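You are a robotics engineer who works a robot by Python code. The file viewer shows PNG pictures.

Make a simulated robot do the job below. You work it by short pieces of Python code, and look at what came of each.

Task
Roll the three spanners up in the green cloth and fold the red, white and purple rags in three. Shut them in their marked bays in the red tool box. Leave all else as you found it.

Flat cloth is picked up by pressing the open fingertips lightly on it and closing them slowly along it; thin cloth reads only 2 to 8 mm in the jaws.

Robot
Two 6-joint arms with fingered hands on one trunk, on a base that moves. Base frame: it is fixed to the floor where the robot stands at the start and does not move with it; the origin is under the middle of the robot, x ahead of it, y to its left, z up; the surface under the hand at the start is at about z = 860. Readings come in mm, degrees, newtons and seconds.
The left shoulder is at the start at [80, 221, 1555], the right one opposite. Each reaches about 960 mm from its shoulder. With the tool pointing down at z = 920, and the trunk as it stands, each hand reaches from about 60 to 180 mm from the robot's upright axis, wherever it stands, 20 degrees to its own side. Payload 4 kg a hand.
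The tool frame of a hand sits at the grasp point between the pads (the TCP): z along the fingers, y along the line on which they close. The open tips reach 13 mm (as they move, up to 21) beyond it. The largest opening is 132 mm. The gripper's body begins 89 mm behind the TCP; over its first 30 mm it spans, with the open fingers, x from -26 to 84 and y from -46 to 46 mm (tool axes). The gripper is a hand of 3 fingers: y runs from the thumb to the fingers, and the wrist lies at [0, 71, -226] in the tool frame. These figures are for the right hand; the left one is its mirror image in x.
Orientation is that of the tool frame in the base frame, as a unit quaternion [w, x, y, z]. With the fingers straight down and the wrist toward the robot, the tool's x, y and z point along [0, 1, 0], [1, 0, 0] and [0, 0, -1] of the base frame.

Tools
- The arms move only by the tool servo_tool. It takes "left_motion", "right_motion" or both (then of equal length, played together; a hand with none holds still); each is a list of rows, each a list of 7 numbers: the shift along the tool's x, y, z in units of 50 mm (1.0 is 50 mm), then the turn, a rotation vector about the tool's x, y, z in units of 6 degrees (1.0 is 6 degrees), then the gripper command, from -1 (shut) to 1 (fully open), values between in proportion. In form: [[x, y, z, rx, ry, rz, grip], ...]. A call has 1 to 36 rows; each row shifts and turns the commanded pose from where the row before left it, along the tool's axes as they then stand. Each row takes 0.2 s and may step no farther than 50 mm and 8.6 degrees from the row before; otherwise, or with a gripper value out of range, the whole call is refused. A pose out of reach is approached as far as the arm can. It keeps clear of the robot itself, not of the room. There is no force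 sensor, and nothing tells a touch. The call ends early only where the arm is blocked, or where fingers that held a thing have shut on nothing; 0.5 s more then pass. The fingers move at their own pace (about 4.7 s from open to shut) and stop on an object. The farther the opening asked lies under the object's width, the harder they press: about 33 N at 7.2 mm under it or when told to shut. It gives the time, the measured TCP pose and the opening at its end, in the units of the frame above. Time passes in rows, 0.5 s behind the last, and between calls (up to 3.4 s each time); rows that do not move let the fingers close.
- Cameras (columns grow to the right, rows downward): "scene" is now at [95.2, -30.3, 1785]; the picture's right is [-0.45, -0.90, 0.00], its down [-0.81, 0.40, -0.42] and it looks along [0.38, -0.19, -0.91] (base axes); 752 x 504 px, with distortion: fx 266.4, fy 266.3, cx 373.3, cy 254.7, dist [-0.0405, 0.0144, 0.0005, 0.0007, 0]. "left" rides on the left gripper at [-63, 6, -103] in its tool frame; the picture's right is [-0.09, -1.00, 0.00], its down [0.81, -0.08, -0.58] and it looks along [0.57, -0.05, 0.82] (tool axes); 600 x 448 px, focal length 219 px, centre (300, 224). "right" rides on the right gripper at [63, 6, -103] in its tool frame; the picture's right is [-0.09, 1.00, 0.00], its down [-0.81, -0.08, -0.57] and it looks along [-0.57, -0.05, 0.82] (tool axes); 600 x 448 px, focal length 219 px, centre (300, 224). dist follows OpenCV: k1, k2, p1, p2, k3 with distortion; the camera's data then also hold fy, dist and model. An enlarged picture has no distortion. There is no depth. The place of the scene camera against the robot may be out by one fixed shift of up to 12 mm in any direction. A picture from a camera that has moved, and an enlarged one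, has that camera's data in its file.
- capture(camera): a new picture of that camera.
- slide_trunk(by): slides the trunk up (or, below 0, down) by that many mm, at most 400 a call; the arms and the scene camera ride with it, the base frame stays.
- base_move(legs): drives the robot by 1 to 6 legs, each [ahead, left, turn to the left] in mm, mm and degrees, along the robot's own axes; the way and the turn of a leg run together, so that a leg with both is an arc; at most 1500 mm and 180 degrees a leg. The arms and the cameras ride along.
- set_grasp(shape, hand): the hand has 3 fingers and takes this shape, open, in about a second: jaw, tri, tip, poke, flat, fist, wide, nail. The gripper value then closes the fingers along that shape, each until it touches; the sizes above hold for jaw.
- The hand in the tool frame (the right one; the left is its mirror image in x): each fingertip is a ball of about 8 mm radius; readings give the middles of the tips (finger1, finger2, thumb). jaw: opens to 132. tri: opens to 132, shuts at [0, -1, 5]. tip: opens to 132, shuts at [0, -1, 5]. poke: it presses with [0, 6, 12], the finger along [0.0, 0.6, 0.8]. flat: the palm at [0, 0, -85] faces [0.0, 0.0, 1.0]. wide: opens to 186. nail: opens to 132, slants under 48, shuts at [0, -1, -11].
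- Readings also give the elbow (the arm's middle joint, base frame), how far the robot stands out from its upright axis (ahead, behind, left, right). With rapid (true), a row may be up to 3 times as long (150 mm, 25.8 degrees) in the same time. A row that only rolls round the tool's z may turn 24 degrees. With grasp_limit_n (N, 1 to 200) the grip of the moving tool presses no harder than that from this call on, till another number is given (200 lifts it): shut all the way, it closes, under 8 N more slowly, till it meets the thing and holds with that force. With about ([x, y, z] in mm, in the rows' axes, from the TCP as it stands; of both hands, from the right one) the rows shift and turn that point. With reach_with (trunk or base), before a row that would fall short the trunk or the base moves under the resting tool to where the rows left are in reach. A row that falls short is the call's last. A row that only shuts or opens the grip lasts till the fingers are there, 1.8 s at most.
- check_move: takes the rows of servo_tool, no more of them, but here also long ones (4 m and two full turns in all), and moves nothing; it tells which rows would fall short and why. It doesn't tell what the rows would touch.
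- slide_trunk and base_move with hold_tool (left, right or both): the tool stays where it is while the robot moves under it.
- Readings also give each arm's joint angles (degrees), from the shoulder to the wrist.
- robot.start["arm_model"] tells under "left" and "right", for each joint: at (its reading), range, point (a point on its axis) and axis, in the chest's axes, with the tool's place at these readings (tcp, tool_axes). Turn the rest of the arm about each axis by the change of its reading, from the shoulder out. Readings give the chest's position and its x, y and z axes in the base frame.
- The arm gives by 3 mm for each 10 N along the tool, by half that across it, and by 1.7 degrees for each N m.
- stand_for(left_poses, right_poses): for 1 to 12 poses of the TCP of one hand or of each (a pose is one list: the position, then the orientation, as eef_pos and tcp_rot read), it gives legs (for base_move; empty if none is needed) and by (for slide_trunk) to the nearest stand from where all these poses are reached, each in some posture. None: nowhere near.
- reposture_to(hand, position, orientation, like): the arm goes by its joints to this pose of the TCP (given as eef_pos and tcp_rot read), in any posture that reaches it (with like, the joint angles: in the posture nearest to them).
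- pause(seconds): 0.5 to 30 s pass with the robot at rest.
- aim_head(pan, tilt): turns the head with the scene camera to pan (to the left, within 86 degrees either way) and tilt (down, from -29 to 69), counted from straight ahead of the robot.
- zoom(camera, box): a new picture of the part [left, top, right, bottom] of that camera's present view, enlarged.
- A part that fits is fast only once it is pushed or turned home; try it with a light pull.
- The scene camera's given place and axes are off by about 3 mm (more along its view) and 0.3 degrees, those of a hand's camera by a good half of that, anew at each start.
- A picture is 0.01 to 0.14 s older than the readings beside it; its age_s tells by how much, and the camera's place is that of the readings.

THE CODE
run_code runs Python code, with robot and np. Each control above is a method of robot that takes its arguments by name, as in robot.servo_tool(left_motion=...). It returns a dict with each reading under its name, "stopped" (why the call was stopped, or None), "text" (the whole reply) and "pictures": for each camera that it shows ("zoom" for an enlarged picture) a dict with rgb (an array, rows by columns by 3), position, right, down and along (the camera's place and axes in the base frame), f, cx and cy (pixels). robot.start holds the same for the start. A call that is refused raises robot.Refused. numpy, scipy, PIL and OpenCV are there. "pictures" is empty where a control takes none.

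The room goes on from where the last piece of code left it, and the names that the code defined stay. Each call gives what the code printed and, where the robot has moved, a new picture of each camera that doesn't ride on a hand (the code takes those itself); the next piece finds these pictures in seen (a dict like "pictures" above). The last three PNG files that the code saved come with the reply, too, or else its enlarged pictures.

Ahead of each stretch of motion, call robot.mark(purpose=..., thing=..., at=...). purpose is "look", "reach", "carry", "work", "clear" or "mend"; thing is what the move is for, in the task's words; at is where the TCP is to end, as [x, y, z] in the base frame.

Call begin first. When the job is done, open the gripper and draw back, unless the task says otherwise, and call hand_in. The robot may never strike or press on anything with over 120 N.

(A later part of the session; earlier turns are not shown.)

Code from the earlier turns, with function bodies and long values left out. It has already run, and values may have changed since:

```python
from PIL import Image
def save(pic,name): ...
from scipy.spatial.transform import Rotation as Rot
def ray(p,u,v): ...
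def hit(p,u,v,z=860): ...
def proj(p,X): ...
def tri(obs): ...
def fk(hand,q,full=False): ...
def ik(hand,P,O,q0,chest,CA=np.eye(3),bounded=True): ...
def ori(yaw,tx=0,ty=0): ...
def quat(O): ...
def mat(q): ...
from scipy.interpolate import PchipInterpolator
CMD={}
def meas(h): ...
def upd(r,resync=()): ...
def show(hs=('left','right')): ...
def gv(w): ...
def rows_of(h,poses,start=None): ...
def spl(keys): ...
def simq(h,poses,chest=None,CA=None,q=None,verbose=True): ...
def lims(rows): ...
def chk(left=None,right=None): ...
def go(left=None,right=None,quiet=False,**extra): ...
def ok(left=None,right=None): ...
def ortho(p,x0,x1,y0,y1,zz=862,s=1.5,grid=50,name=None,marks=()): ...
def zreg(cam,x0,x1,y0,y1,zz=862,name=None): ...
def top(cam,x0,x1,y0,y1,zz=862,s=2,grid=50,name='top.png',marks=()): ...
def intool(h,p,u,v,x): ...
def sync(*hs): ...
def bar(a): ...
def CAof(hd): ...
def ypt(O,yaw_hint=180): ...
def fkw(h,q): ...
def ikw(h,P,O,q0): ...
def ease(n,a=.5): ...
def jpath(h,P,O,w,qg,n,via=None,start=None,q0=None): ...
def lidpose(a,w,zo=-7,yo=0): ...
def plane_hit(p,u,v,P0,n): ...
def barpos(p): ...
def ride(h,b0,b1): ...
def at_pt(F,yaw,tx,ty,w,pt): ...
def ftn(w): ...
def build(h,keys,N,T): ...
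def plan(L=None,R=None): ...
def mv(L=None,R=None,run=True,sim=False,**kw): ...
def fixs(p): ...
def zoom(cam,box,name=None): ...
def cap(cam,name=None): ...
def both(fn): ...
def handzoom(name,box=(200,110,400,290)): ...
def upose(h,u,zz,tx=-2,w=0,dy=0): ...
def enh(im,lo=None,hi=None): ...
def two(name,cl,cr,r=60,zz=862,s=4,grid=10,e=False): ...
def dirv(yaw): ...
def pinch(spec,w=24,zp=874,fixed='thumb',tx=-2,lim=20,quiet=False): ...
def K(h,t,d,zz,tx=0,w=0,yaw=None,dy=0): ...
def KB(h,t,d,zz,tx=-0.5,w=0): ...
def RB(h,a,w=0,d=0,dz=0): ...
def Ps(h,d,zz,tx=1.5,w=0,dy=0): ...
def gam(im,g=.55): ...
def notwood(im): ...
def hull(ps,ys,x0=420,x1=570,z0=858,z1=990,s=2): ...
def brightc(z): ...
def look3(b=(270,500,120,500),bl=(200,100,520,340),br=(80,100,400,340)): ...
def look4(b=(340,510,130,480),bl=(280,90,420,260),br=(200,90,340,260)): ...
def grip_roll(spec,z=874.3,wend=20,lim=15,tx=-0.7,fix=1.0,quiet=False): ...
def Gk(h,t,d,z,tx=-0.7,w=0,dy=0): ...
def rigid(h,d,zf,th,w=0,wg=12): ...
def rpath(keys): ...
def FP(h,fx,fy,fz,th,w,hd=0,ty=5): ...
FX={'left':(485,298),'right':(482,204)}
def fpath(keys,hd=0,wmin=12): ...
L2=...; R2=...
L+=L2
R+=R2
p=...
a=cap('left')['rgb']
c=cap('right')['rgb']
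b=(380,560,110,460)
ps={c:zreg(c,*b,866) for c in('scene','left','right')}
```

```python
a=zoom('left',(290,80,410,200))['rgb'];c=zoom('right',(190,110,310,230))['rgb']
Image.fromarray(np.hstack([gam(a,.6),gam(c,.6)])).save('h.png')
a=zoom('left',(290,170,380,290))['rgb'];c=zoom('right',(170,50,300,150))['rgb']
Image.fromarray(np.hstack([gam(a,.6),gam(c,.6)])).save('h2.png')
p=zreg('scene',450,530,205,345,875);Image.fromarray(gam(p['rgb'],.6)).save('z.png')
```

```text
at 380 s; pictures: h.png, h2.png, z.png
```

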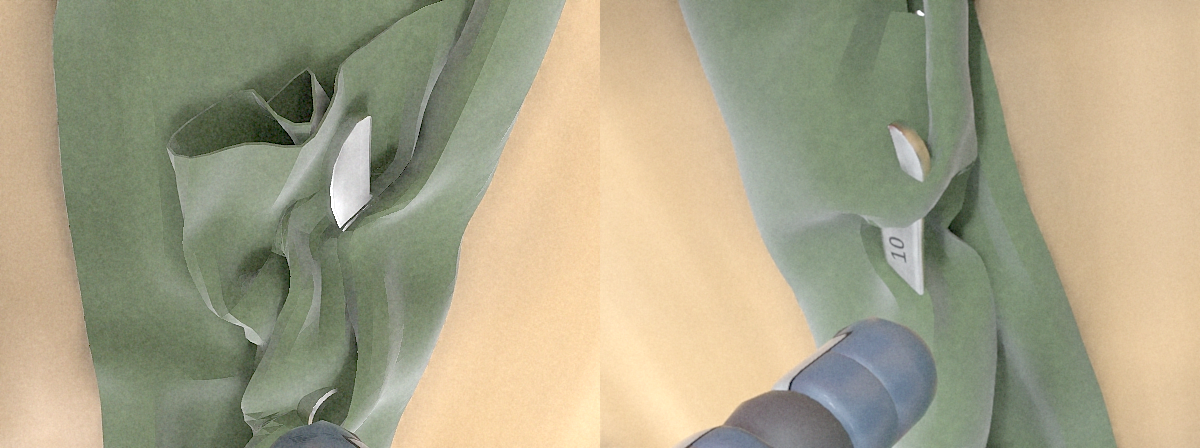

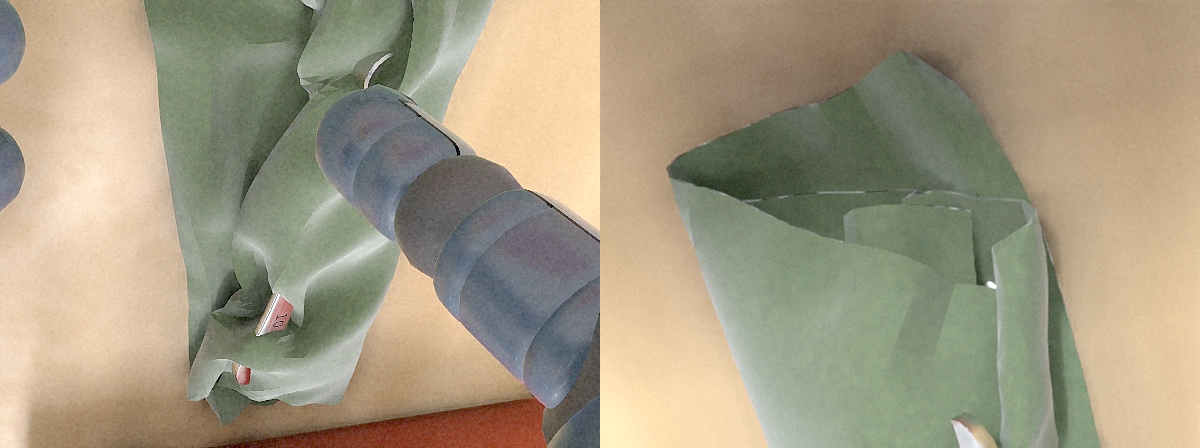

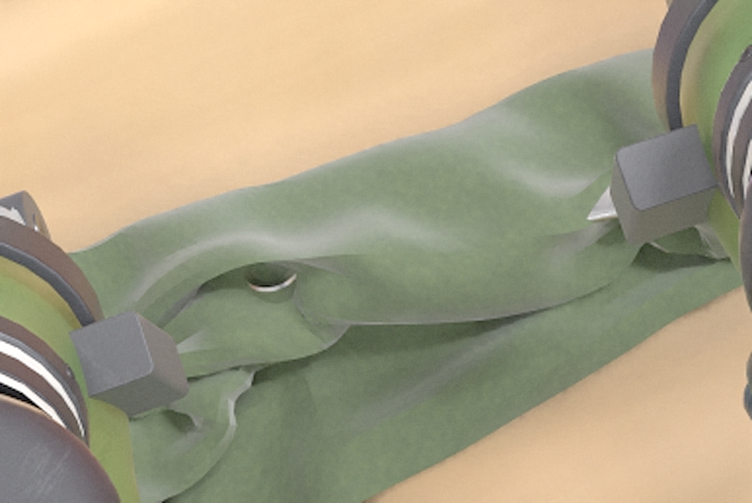

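```python
def TP(h,fx,fy,fz,th,w,hd=0,ty=5):
    O=Rot.from_euler('z',hd,degrees=True).as_matrix()@Rot.from_rotvec([0,-np.radians(th),0]).as_matrix()@ori(180,0,ty if h=='left' else -ty)
    return (np.array([fx,fy,fz])-O@np.array([0,w/2+8.3,5.]),O,w)
FX={'left':(444,321),'right':(449,229)}
robot.mark(purpose='reach',thing='green cloth',at=[455,321,892])
def key(t,pose,yaw):
    P,O,w=pose;y=ypt(O,yaw);y[0]+=360*round((yaw-y[0])/360);return (t,*P,*y,w)
L=[key(9,TP('left',*FX['left'],893,6,3),-180)];R=[key(9,TP('right',*FX['right'],893,6,3),180)]
if mv(L,R,run=False,sim=True): mv(L,R,grasp_limit_n=9)
a=cap('left')['rgb'];c=cap('right')['rgb'];Image.fromarray(np.hstack([gam(a,.7),gam(c,.7)])).save('h.png')
two('t.png',(470,335),(470,200),r=75,zz=868,s=4,grid=10,e=True)
```

```text
left max err 0.0 max dq 3 qmin [ -31.2  -12.8    0.    83.8  -24.   -44.7 -142.9] qmax [ -31.    -3.1    0.   102.8  -22.8  -39.1 -139.2]
right max err 0.0 max dq 3 qmin [ -23.8  -19.3    0.    88.4  -26.4  -43.8 -141.2] qmax [ -21.8   -7.6    0.   108.1  -24.   -40.2 -135.6]
ok 9
t 382.8 stopped None base [-11.2, 268.5, 5.0] chest [-9.0, 268.0, 1583.0]
left [450.9 322.6 898.8] err [-2.3  1.2 -0.2] rot err [-0.1  0.2 -0.6] w 2.5 q [-31.2, -4.2, 0.0, 85.2, -23.3, -39.2, -140.1] tips [[-12.3, 9.7, 5.3], [12.3, 8.7, 4.4], [0.5, -10.2, 4.7]]
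right [458.7 228.6 898.1] err [ 0.5  0.  -0.9] rot err [ 0.2 -0.3 -0.3] w 3.9 q [-24.3, -8.3, 0.0, 89.1, -27.4, -40.2, -134.2] tips [[11.4, 6.6, 2.9], [-12.3, 6.0, 3.3], [0.4, -5.1, 0.9]]
at 383 s; pictures: scene, h.png, t.png
```

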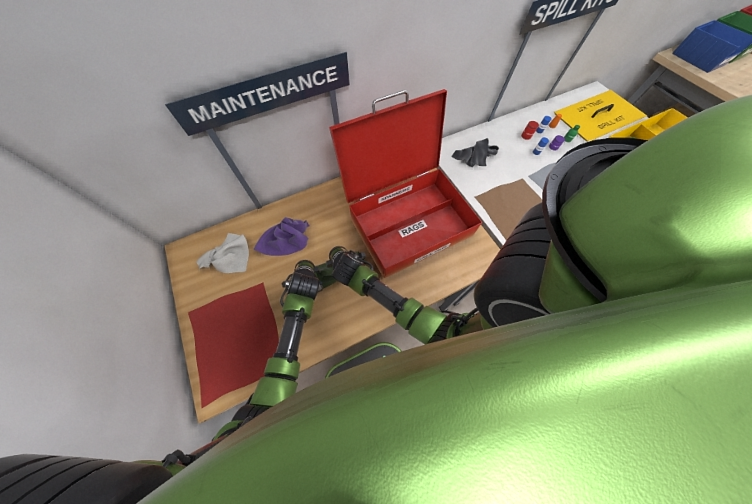

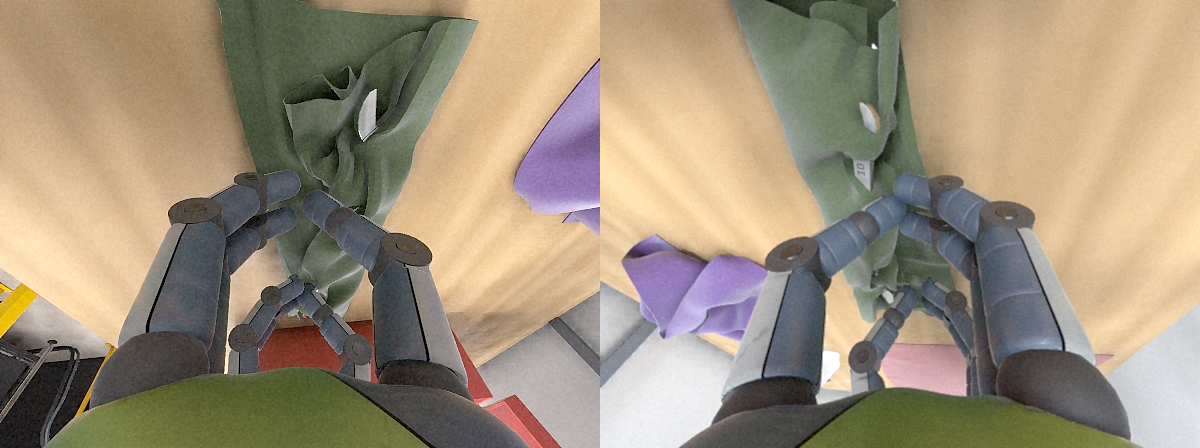

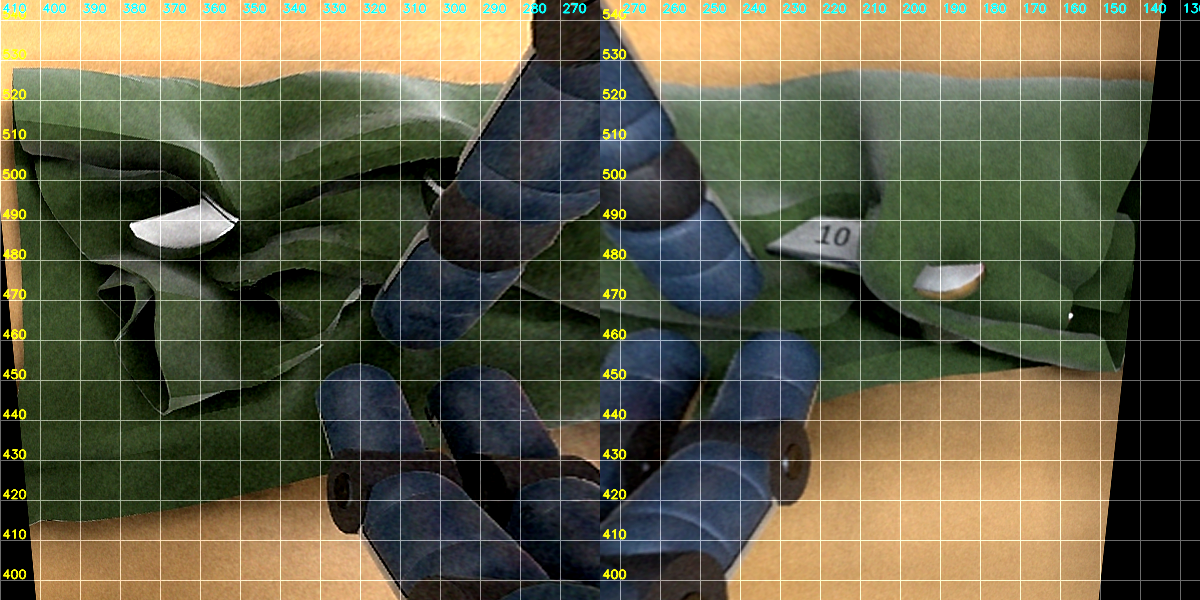

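```python
def tight(h,w0,w1,n,off0,fx,fy,ty,fz):
    out=[]
    def pose(z,th,w,off):
        O=Rot.from_rotvec([0,-np.radians(th),0]).as_matrix()@ori(180,0,ty)
        return (np.array([fx,fy,z])-O@np.array([0,off,4.5]),O,w)
    if off0: out+=[pose(z,7,w0,off0) for z in(886,878,fz+2,fz)]
    for i in range(1,n+1):
        w=w0+(w1-w0)*i/n;off=w/2+8.3-(0 if not off0 else (w0/2+8.3-off0)*max(0,1-i/2))
        out.append(pose(fz,7-4*min(1,w/20) if off0 else 3,w,off))
    return out
L=tight('left',3,19,7,9.5,446,323,6.5,870.6);R=tight('right',3,27,7,6.5,449,234,-3,869.8)
robot.mark(purpose='work',thing='green cloth',at=L[-1][0].tolist())
if ok(L,R): go(L,R)
a=cap('left')['rgb'];c=cap('right')['rgb'];Image.fromarray(np.hstack([gam(a,.7),gam(c,.7)])).save('h.png')
two('t.png',(480,335),(480,200),r=75,zz=868,s=4,grid=10,e=True)
```

```text
t 386.1 stopped None base [-11.2, 268.5, 5.0] chest [-9.7, 268.0, 1583.1]
left [461.  324.4 877.7] err [-2.5  0.9  1.6] rot err [-0.1  0.2 -0.5] w 19.2 q [-28.6, -0.8, 0.0, 78.6, -18.3, -36.9, -144.0] tips [[-11.8, 18.8, 5.3], [12.6, 18.4, 5.0], [-0.4, -18.8, 3.4]]
right [470.8 234.3 876.7] err [0.3 0.5 1.3] rot err [-0.2 -0.3  0.1] w 28.6 q [-24.4, -3.3, 0.0, 81.3, -27.6, -41.0, -134.8] tips [[12.5, 24.8, 4.8], [-11.4, 21.2, 4.9], [-0.2, -24.5, 4.6]]
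at 387 s; pictures: scene, h.png, t.png
```

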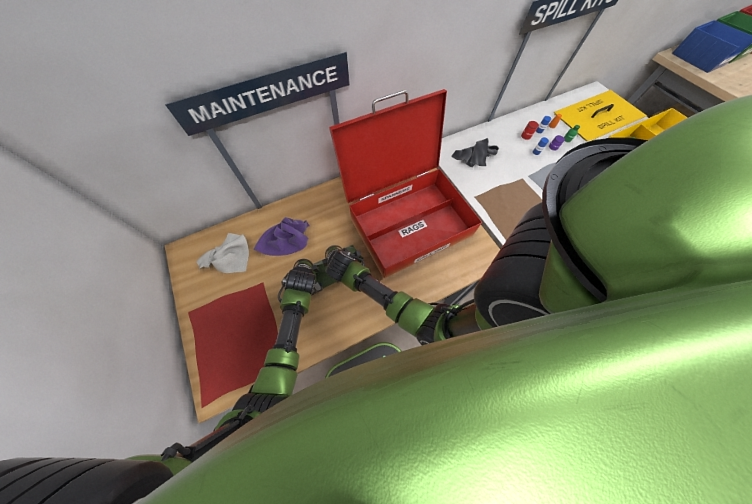

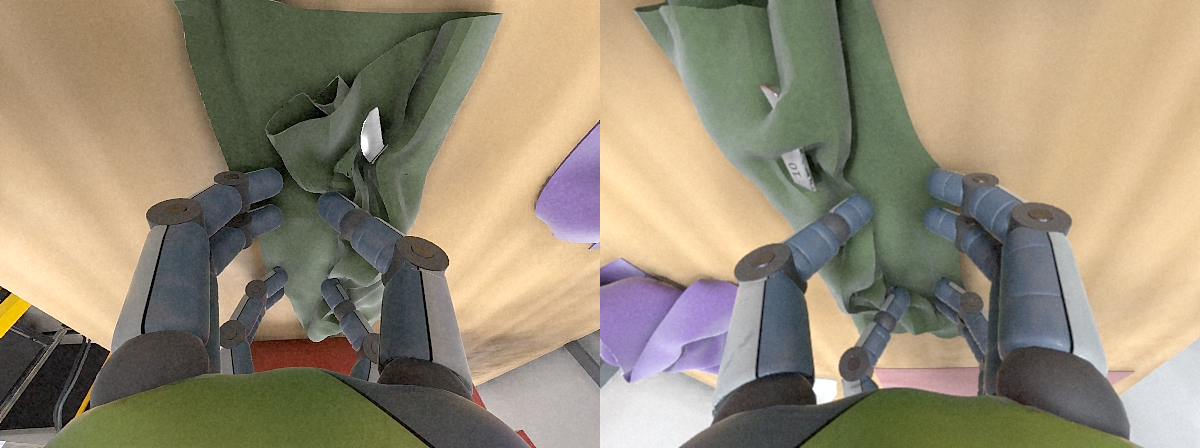

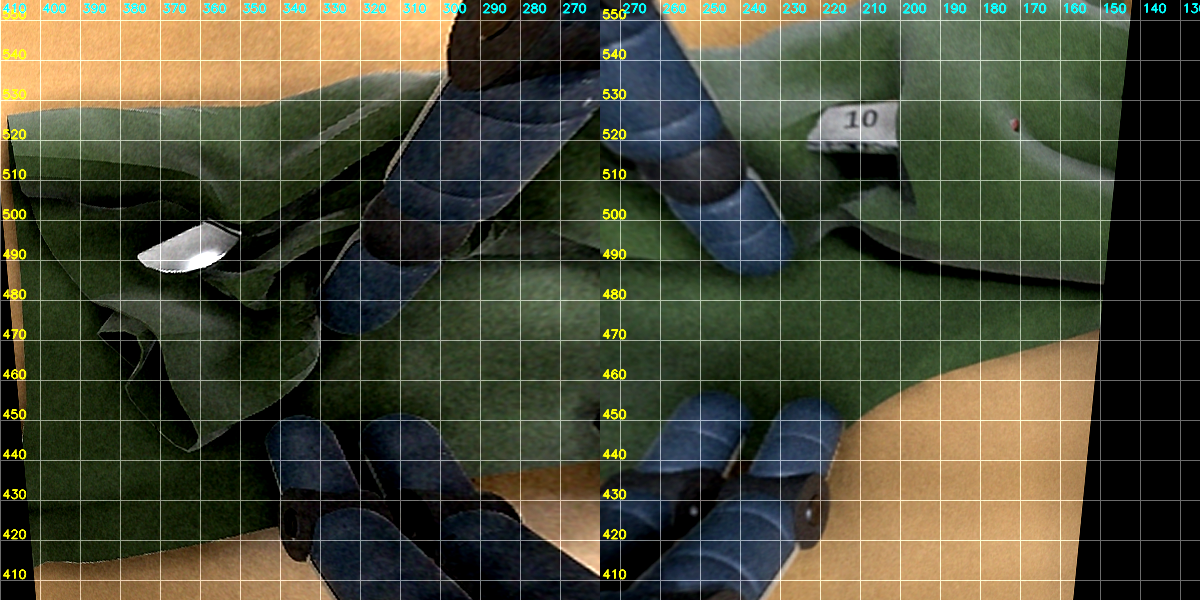

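```python
L=tight('left',19,31,4,0,446,323,6.5,870.6)
robot.mark(purpose='work',thing='green cloth',at=L[-1][0].tolist())
go(L,None,quiet=True)
robot.mark(purpose='reach',thing='green cloth',at=[520,398,915])
pl,pr=CMD['left'][0],CMD['right'][0]
L=[(1,pl[0]-2,pl[1],882,-180,3,6.5,31),(4,pl[0]-3,pl[1]+4,922,-179,2,6,30),(9,505,385,930,-176,-1,2,26),(12,518,398,918,-174,-2,0,24)]
R=[(1,pr[0]-2,pr[1],882,180,3,-3,27),(4,pr[0]-3,pr[1]-4,922,181,2,-2,27),(9,525,165,930,186,-1,5,24),(12,545,150,920,188,-2,8,24)]
if mv(L,R,run=False,sim=True): mv(L,R)
a=cap('left')['rgb'];c=cap('right')['rgb'];Image.fromarray(np.hstack([gam(a,.7),gam(c,.7)])).save('h.png')
two('t.png',(500,385),(535,160),r=65,zz=866,s=4.6,grid=10,e=True)
b=(400,600,110,440);p=zreg('scene',*b,870);Image.fromarray(gam(ortho(p,*b,868,2.8,25),.7)).save('o.png')
```

```text
left max err 0.0 max dq 4 qmin [ -28.4   -0.7    0.    77.   -18.4  -50.2 -154.6] qmax [ -19.2    7.3    0.    86.4  -13.6  -37.5 -143.7]
right max err 0.0 max dq 5 qmin [ -24.    -4.5    0.    79.3  -26.3  -50.4 -167.9] qmax [ -11.6    5.5    0.    90.5  -14.8  -41.8 -136. ]
ok 12
t 391.3 stopped None base [-11.3, 268.5, 5.0] chest [-8.1, 268.1, 1583.0]
left [516.5 398.5 918.1] err [-1.5  0.5  0.1] rot err [-0.1  0.1 -0.4] w 24.6 q [-19.2, 6.2, 0.0, 78.9, -15.8, -49.8, -153.8] tips [[-12.8, 19.8, 5.0], [11.8, 19.7, 4.6], [0.1, -21.0, 4.4]]
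right [544.6 149.6 919.4] err [-0.4 -0.4 -0.6] rot err [ 0.3 -0.2 -0.1] w 25.3 q [-11.8, 4.4, 0.0, 80.9, -15.5, -48.7, -167.6] tips [[12.3, 19.7, 4.7], [-11.9, 20.6, 5.6], [-0.6, -21.2, 3.9]]
at 392 s; pictures: scene, h.png, t.png, o.png
```

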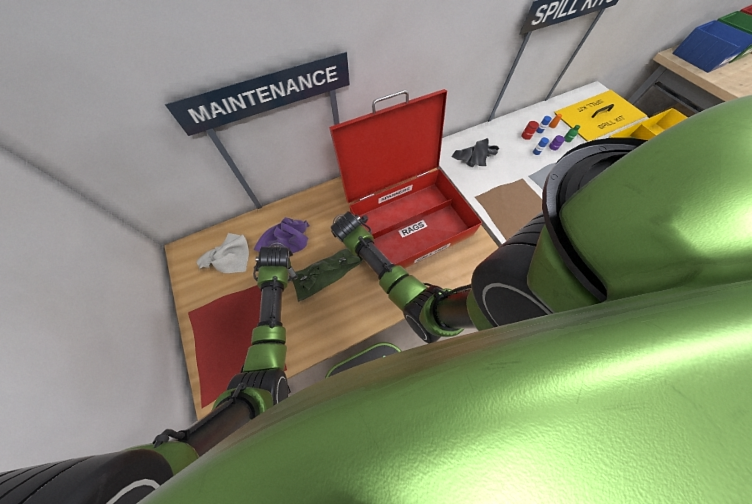

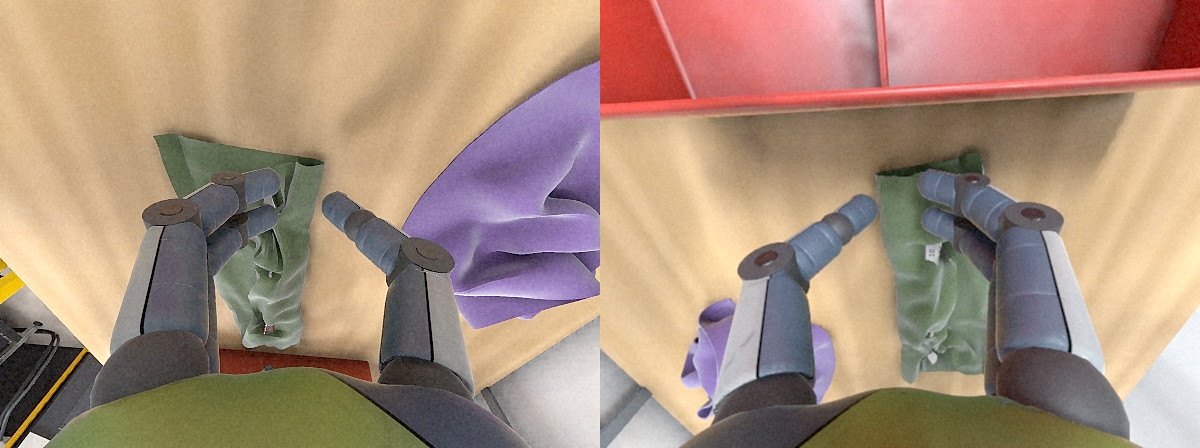

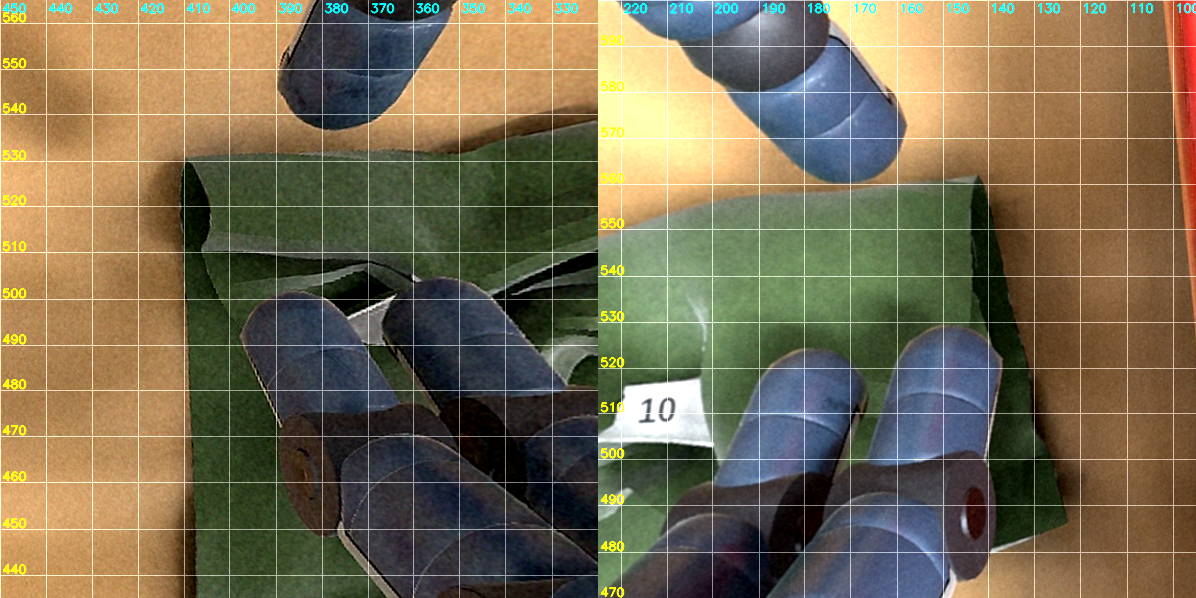

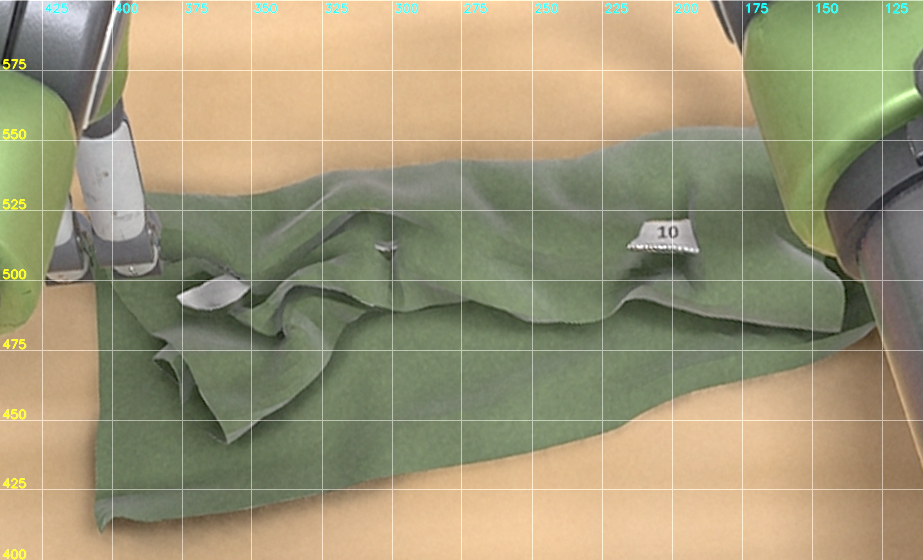

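```python
def pinch2(spec,lim=20,quiet=False):
    """spec: hand->dict(x,y,yaw,tx,ty,w,z,fix); fix +1 thumb still, -1 fingers still, 0 both move"""
    ps={};n=int(np.ceil(max(s['w'] for s in spec.values())/5.2))
    for h,s in spec.items():
        O=ori(s['yaw'],s.get('tx',-2),s.get('ty',0));p=np.array([s['x'],s['y'],0.]);z0=CMD[h][0][2];zz=s['z'];w=s['w']
        rows=[(p+[0,0,a],O,w) for a in(zz+(z0-zz)*.48,zz+3,zz)]
        for i in range(1,n+1): rows.append((p+[0,0,zz]+s['fix']*dirv(s['yaw'])*(w/2)*(i/n)*.92,O,max(0,w*(1-i/n))))
        ps[h]=rows+[rows[-1]]*2
    return go(ps.get('left'),ps.get('right'),grasp_limit_n=lim,quiet=quiet)
robot.mark(purpose='reach',thing='green cloth',at=[522,401.5,873.5])
mv([(5,523.5,401.5,893,-187,-4,0,22)],[(5,552,147.5,894,188,-4,8,21)],quiet=True)
r=pinch2({'left':dict(x=523.5,y=401.5,yaw=-187,tx=-4,w=22,z=873.2,fix=-1),'right':dict(x=552,y=147.5,yaw=188,tx=-4,ty=8,w=21,z=874.3,fix=-1)})
handzoom('h.png',(200,100,400,280))
```

```text
t 396.7 stopped None base [-11.2, 268.5, 5.0] chest [-8.4, 268.1, 1583.1]
left [511.6 401.9 874.2] err [-1.9 -0.8  1. ] rot err [0.4 0.  0.1] w 3.0 q [-17.2, 8.1, 0.0, 69.3, -5.1, -41.6, -172.1] tips [[-12.1, 1.8, 2.2], [11.6, 8.0, 3.8], [0.6, -2.9, -0.7]]
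right [542.5 145.8 875.2] err [ 0.1 -0.4  0.9] rot err [ 0.2 -0.5  0.1] w 3.0 q [-11.2, 6.9, 0.0, 70.4, -16.4, -42.6, -166.0] tips [[11.2, 2.4, 1.8], [-11.4, 5.7, 3.5], [0.1, -4.3, 1.2]]
at 397 s; pictures: scene, h.png
```

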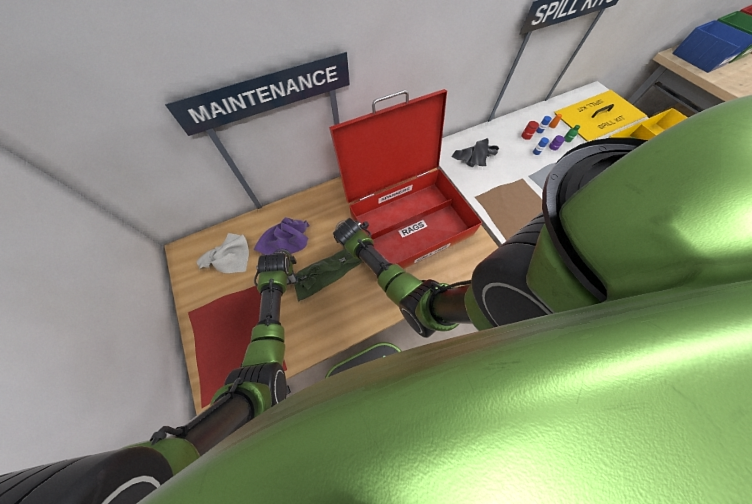

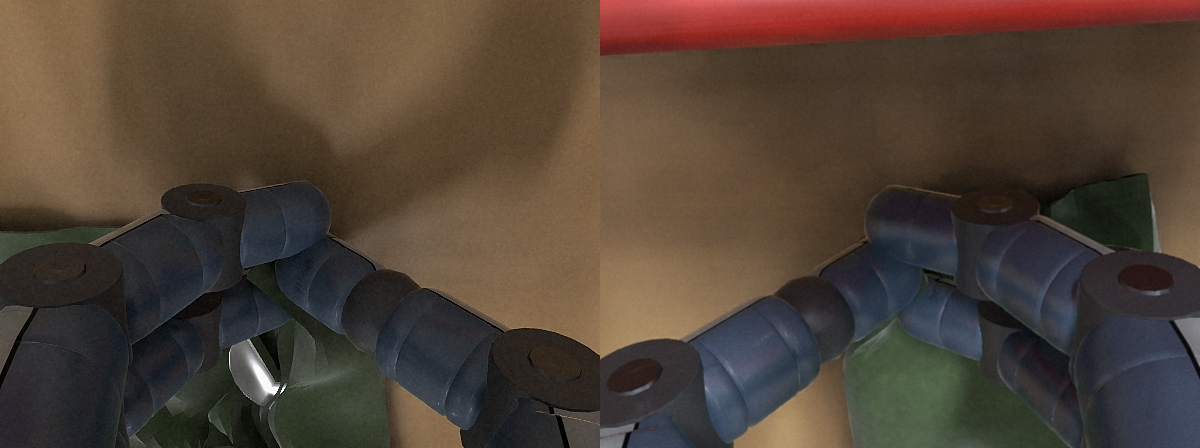

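```python
robot.mark(purpose='work',thing='green cloth',at=[490,396,935])
mv([(2,513,401.5,881,-187,-4,0,0),(6,505,399,910,-186,-4,0,0),(10,489,396,936,-184,-3,0,0)],[(2,542,147,882,188,-4,8,0),(6,534,148,910,188,-4,8,0),(10,519,148,936,188,-3,8,0)])
a=zoom('left',(170,90,430,350))['rgb'];c=zoom('right',(170,90,430,350))['rgb'];Image.fromarray(np.hstack([gam(a,.6),gam(c,.6)])).save('h.png')
b=(400,600,110,440);p=zreg('scene',*b,870);Image.fromarray(gam(ortho(p,*b,868,2.8,25),.7)).save('o.png')
```

```text
t 399.4 stopped None base [-11.3, 268.5, 5.0] chest [-8.5, 268.0, 1583.0]
left [487.4 396.3 935.8] err [-1.6  0.3 -0.2] rot err [ 0.2  0.1 -0.6] w 2.4 q [-19.1, 1.6, 0.0, 87.5, -7.4, -52.7, -168.0] tips [[-12.1, 1.8, 2.2], [11.8, 7.4, 3.4], [0.6, -2.9, -0.7]]
right [518.8 147.6 935.6] err [-0.2 -0.4 -0.4] rot err [-0.1 -0.   0.1] w 1.4 q [-12.6, 0.9, 0.0, 87.9, -15.1, -53.6, -168.2] tips [[11.2, 2.4, 1.8], [-11.4, 5.7, 3.5], [0.5, -3.0, 0.7]]
at 400 s; pictures: scene, h.png, o.png
```

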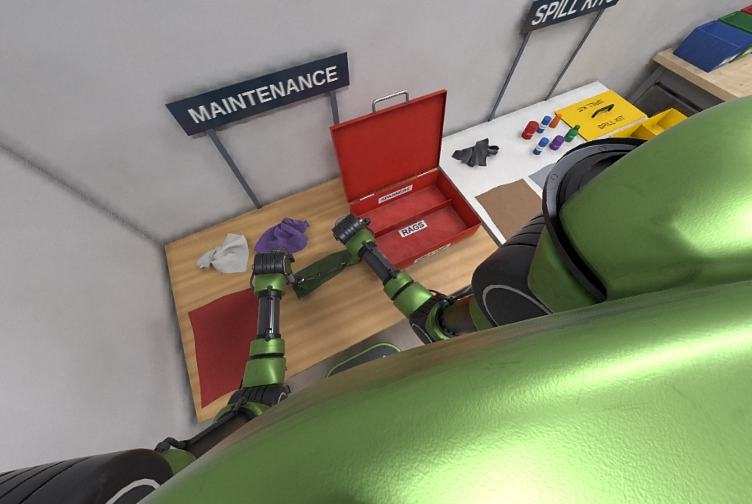

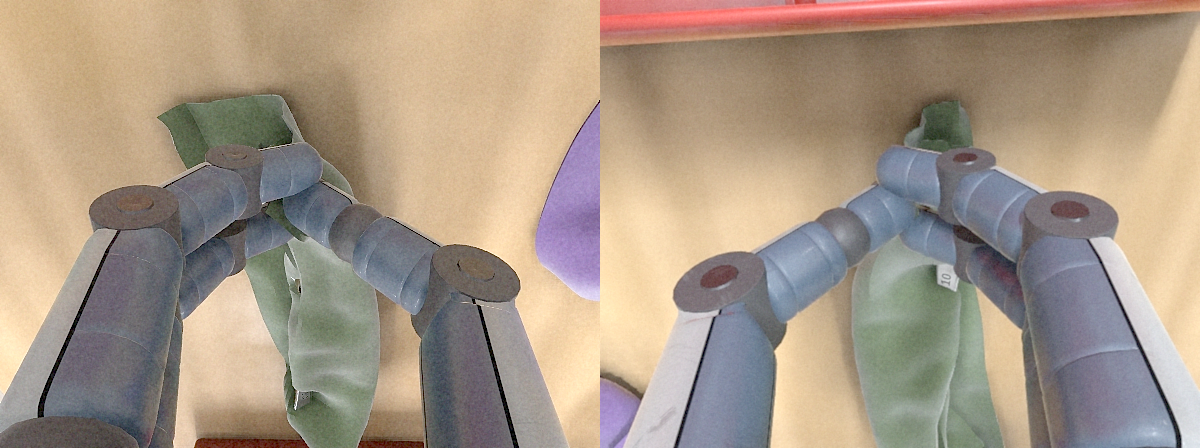

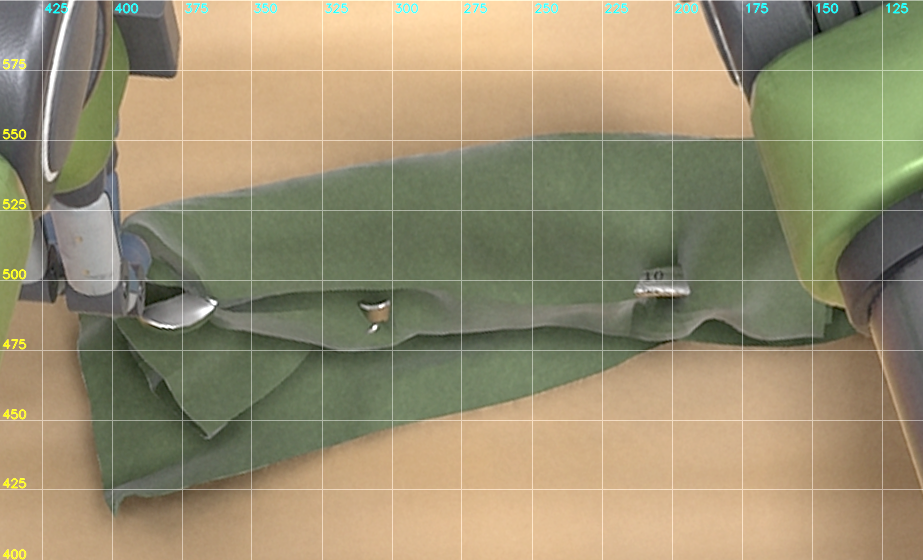

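```python
pS=zreg('scene',440,570,150,420,890);pL=zoom('left',(240,200,400,360));pR=zoom('right',(220,200,380,360))
Image.fromarray(gam(pS['rgb'],.7)).save('z.png');Image.fromarray(np.hstack([gam(pL['rgb'],.6),gam(pR['rgb'],.6)])).save('h.png');print(pL['rgb'].shape,pR['rgb'].shape,pS['rgb'].shape)
ps={'scene':zreg('scene',400,600,130,440,890),'left':cap('left'),'right':cap('right')}
o=hull(ps,[370,340,310,280,250,220,190,170],x0=430,x1=580,z1=960)
Image.fromarray(np.vstack([np.hstack(o[:4]),np.hstack(o[4:])])).save('o.png')
```

```text
(448, 600, 3) (448, 600, 3) (503, 752, 3)
at 404 s; pictures: z.png, h.png, o.png
```

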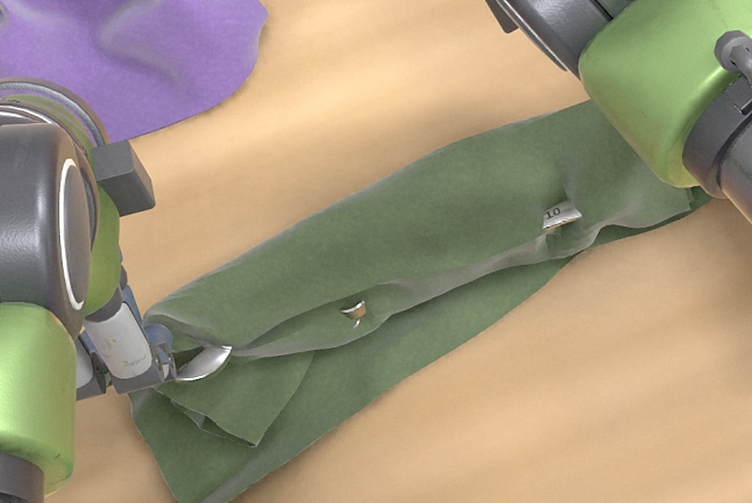

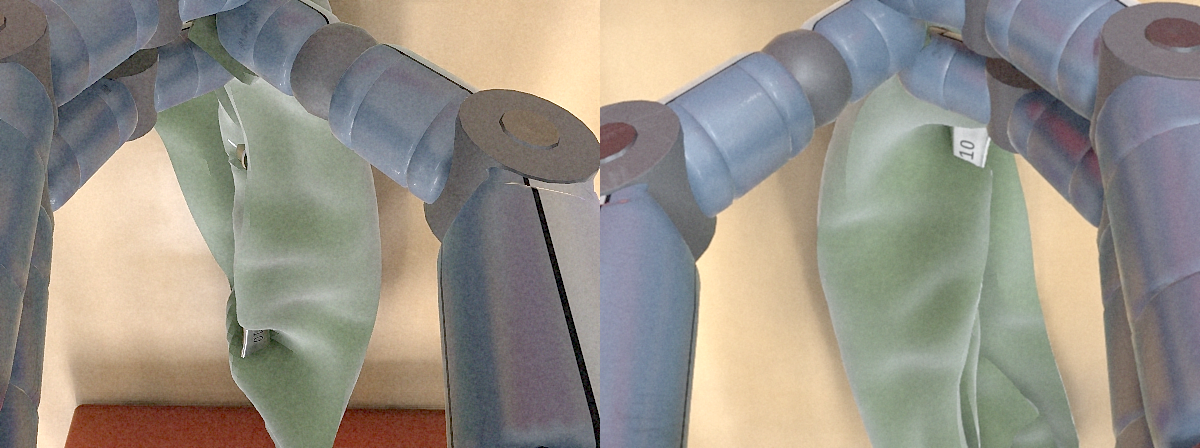

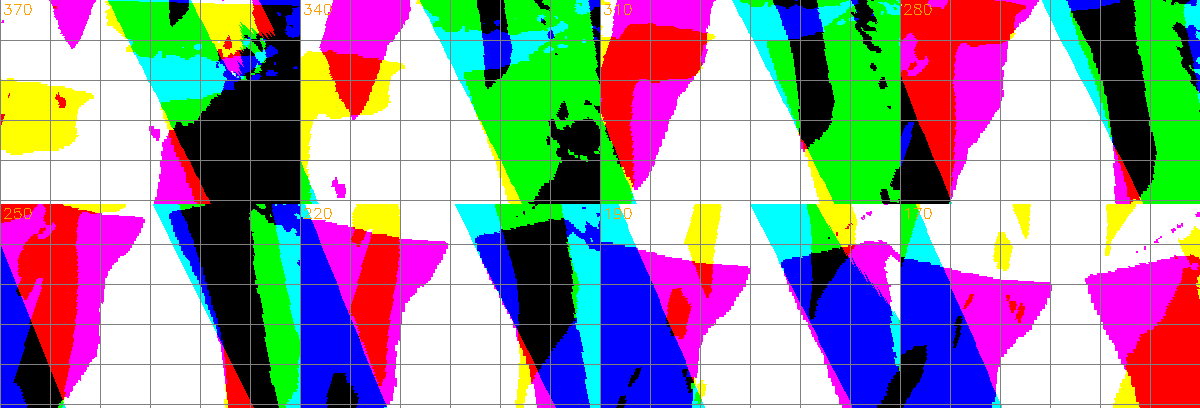

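```python
print(tri([(pS,565,222),(pL,246,342),(pR,385,147)]))
print(tri([(pS,355,311),(pL,241,156)]))
for z in (870,890,910): print(hit(pS,203,365,z))
```

```text
(array([487.4, 204.9, 886.4]), [1.6002996794285487, 1.1326443121584884, 1.4266483541411261])
(array([484.7, 305.3, 875. ]), [0.5404054005833466, 0.5404054005833905])
[487.4 376.2 870. ]
[478.8 373.4 890. ]
[470.1 370.7 910. ]
at 404 s; pictures: none, as the robot has not moved
```

```python
robot.mark(purpose='work',thing='green cloth',at=[420,390,890])
mv([(4,462,393.5,930,-182,-2,0,0),(8,435,391,906,-180,-2,0,0),(12,420,390,888,-179,-2,0,0)],[(4,492,145.5,931,188,-2,8,0),(8,464,142.5,907,188,-2,8,0),(12,448,141,890,188,-2,8,0)])
a=cap('left')['rgb'];c=cap('right')['rgb'];Image.fromarray(np.hstack([gam(a,.7),gam(c,.7)])).save('h.png')
b=(380,580,110,440);p=zreg('scene',*b,870);Image.fromarray(gam(ortho(p,*b,868,2.8,25),.7)).save('o.png')
```

```text
t 406.8 stopped None base [-11.3, 268.5, 5.0] chest [-9.4, 268.1, 1583.0]
left [418.1 391.2 888.8] err [-1.9  1.2  0.8] rot err [ 0.   0.3 -0.8] w 2.4 q [-23.7, -7.2, 0.0, 88.6, -15.8, -46.3, -153.8] tips [[-12.1, 1.8, 2.2], [11.8, 7.4, 3.4], [0.6, -2.9, -0.7]]
right [448.4 140.6 889.8] err [ 0.4 -0.4 -0.2] rot err [-0.1 -0.2 -0.2] w 1.4 q [-15.4, -8.9, 0.0, 89.9, -19.7, -45.8, -161.1] tips [[11.2, 2.4, 1.8], [-11.4, 5.7, 3.5], [0.5, -3.0, 0.7]]
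at 407 s; pictures: scene, h.png, o.png
```

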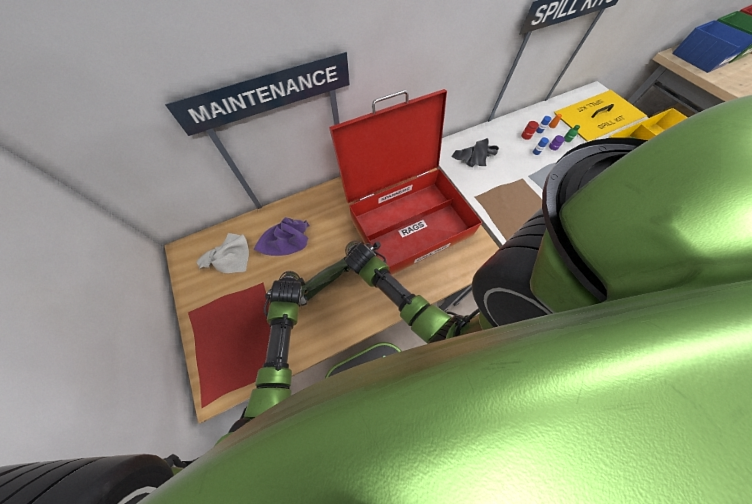

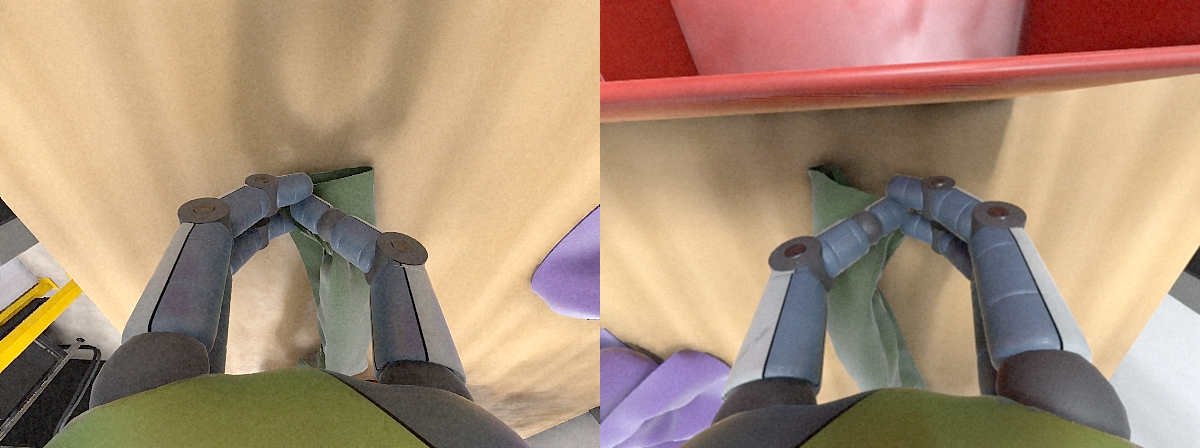

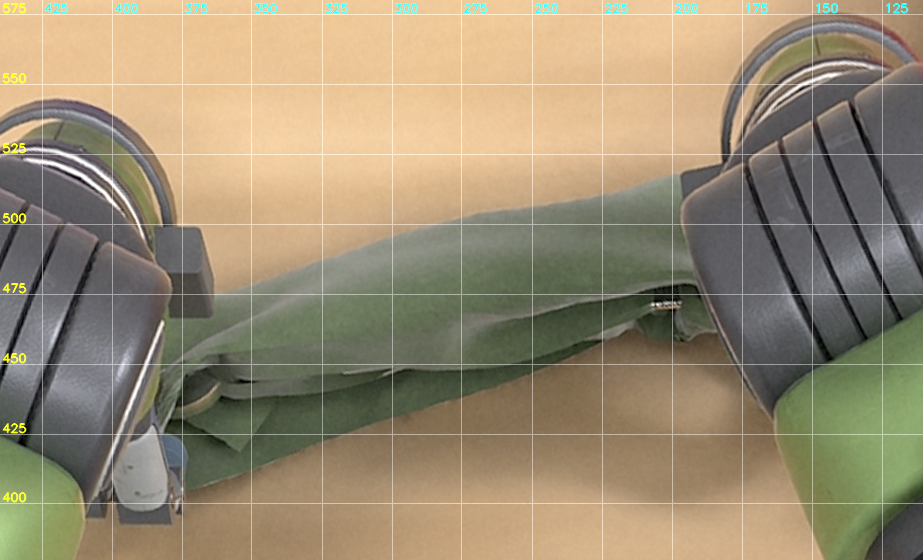

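```python
robot.mark(purpose='work',thing='green cloth',at=[398,388,886])
mv([(6,399,388,886,-178,-2,0,0)],[(6,432,139.5,888,188,-2,8,0)])
a=zoom('left',(220,130,440,380))['rgb'];c=zoom('right',(160,130,380,390))['rgb'];Image.fromarray(np.hstack([gam(a,.6),gam(c,.6)])).save('h.png')
b=(380,580,110,440);p=zreg('scene',*b,870);Image.fromarray(gam(ortho(p,*b,868,2.8,25),.7)).save('o.png')
```

```text
t 408.9 stopped None base [-11.3, 268.5, 5.0] chest [-9.8, 268.0, 1583.0]
left [397.2 389.5 886.8] err [-1.8  1.5  0.8] rot err [-0.1  0.4 -0.9] w 2.4 q [-25.4, -9.9, 0.0, 90.8, -17.9, -46.6, -150.1] tips [[-12.1, 1.8, 2.2], [11.8, 7.4, 3.4], [0.6, -2.9, -0.7]]
right [431.5 139.4 887.2] err [-0.5 -0.1 -0.8] rot err [-0.1 -0.2 -0.2] w 1.4 q [-16.3, -11.2, 0.0, 91.5, -20.5, -45.5, -159.6] tips [[11.2, 2.4, 1.8], [-11.4, 5.7, 3.5], [0.5, -3.0, 0.7]]
at 409 s; pictures: scene, h.png, o.png
```

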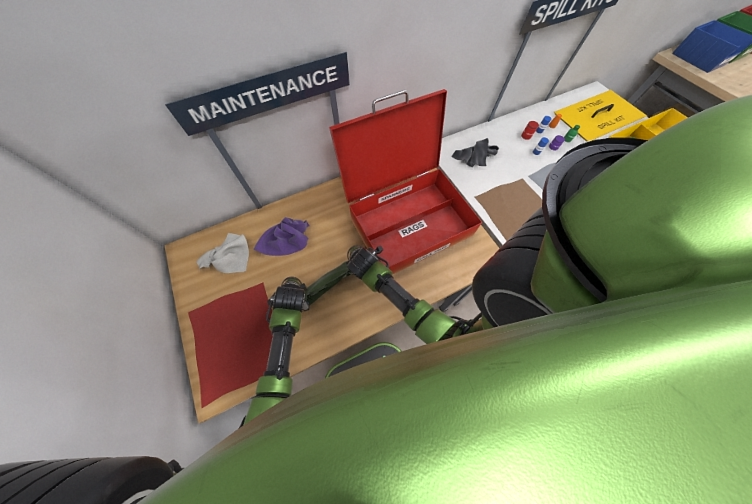

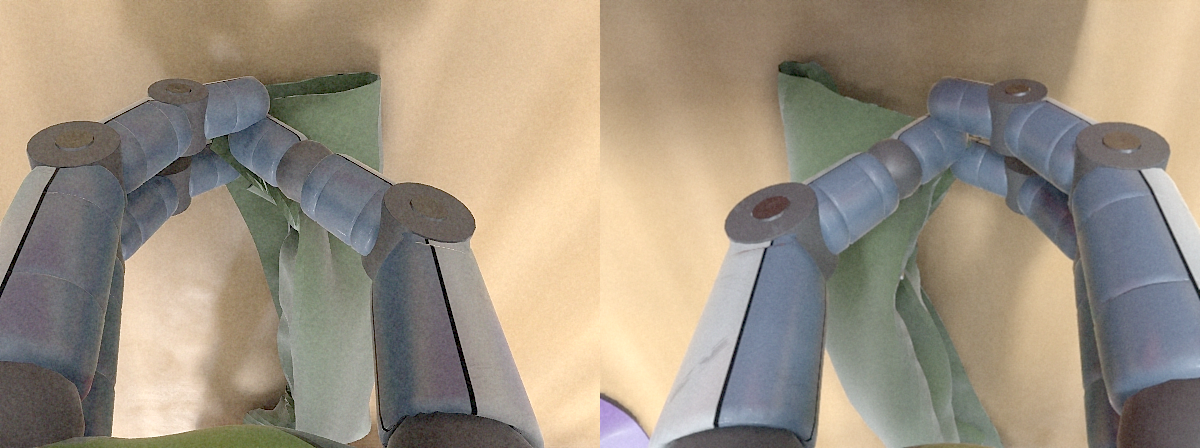

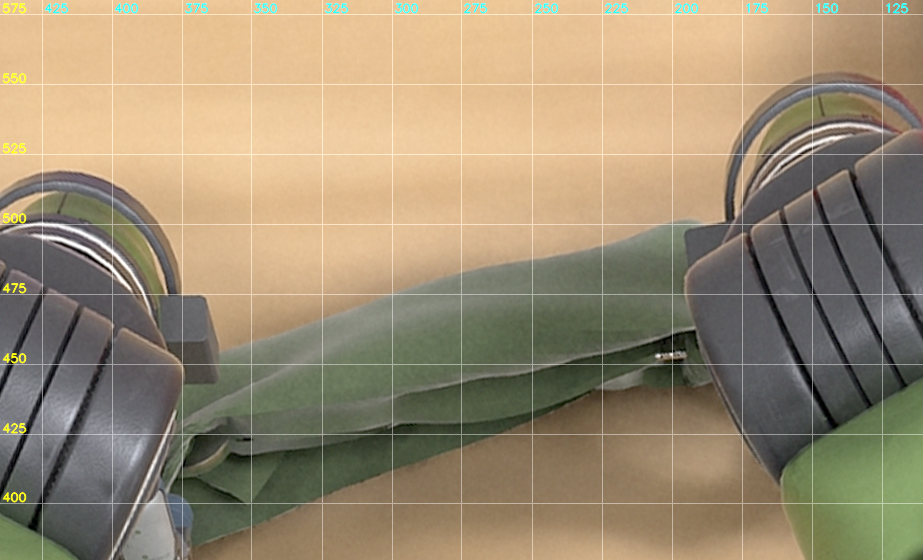

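```python
robot.mark(purpose='clear',thing='green cloth',at=[400,400,935])
mv([(3,400,388,886,-178,-2,0,16),(4,400,388,888,-178,-2,0,21),(9,400,400,935,-175,-1,0,40)],[(3,433,139.5,888,188,-2,8,16),(4,433,139.5,890,188,-2,8,21),(9,440,138,937,188,-1,6,40)])
a=zoom('left',(200,80,440,330))['rgb'];c=zoom('right',(160,80,400,330))['rgb'];Image.fromarray(np.hstack([gam(a,.6),gam(c,.6)])).save('h.png')
b=(370,540,110,440)
ps={c:zreg(c,*b,866) for c in('scene','left','right')}
Image.fromarray(np.vstack([gam(ortho(ps[c],*b,870,2.8,25),.7) for c in ps])).save('o2.png')
```

```text
t 412.4 stopped None base [-11.3, 268.5, 5.0] chest [-9.7, 268.0, 1583.0]
left [398.6 401.6 934.9] err [-1.4  1.6 -0.1] rot err [ 0.1  0.2 -0.5] w 39.6 q [-24.3, -12.2, 0.0, 100.8, -18.4, -53.6, -150.0] tips [[-12.0, 28.0, 5.3], [11.5, 27.2, 5.0], [-0.1, -28.8, 3.9]]
right [439.7 137.9 935.9] err [-0.3 -0.1 -1.1] rot err [-0.2 -0.2 -0.1] w 39.9 q [-14.2, -12.4, 0.0, 100.9, -15.3, -51.3, -165.3] tips [[11.8, 28.2, 5.2], [-12.6, 28.7, 4.8], [0.1, -28.9, 3.6]]
at 413 s; pictures: scene, h.png, o2.png
```

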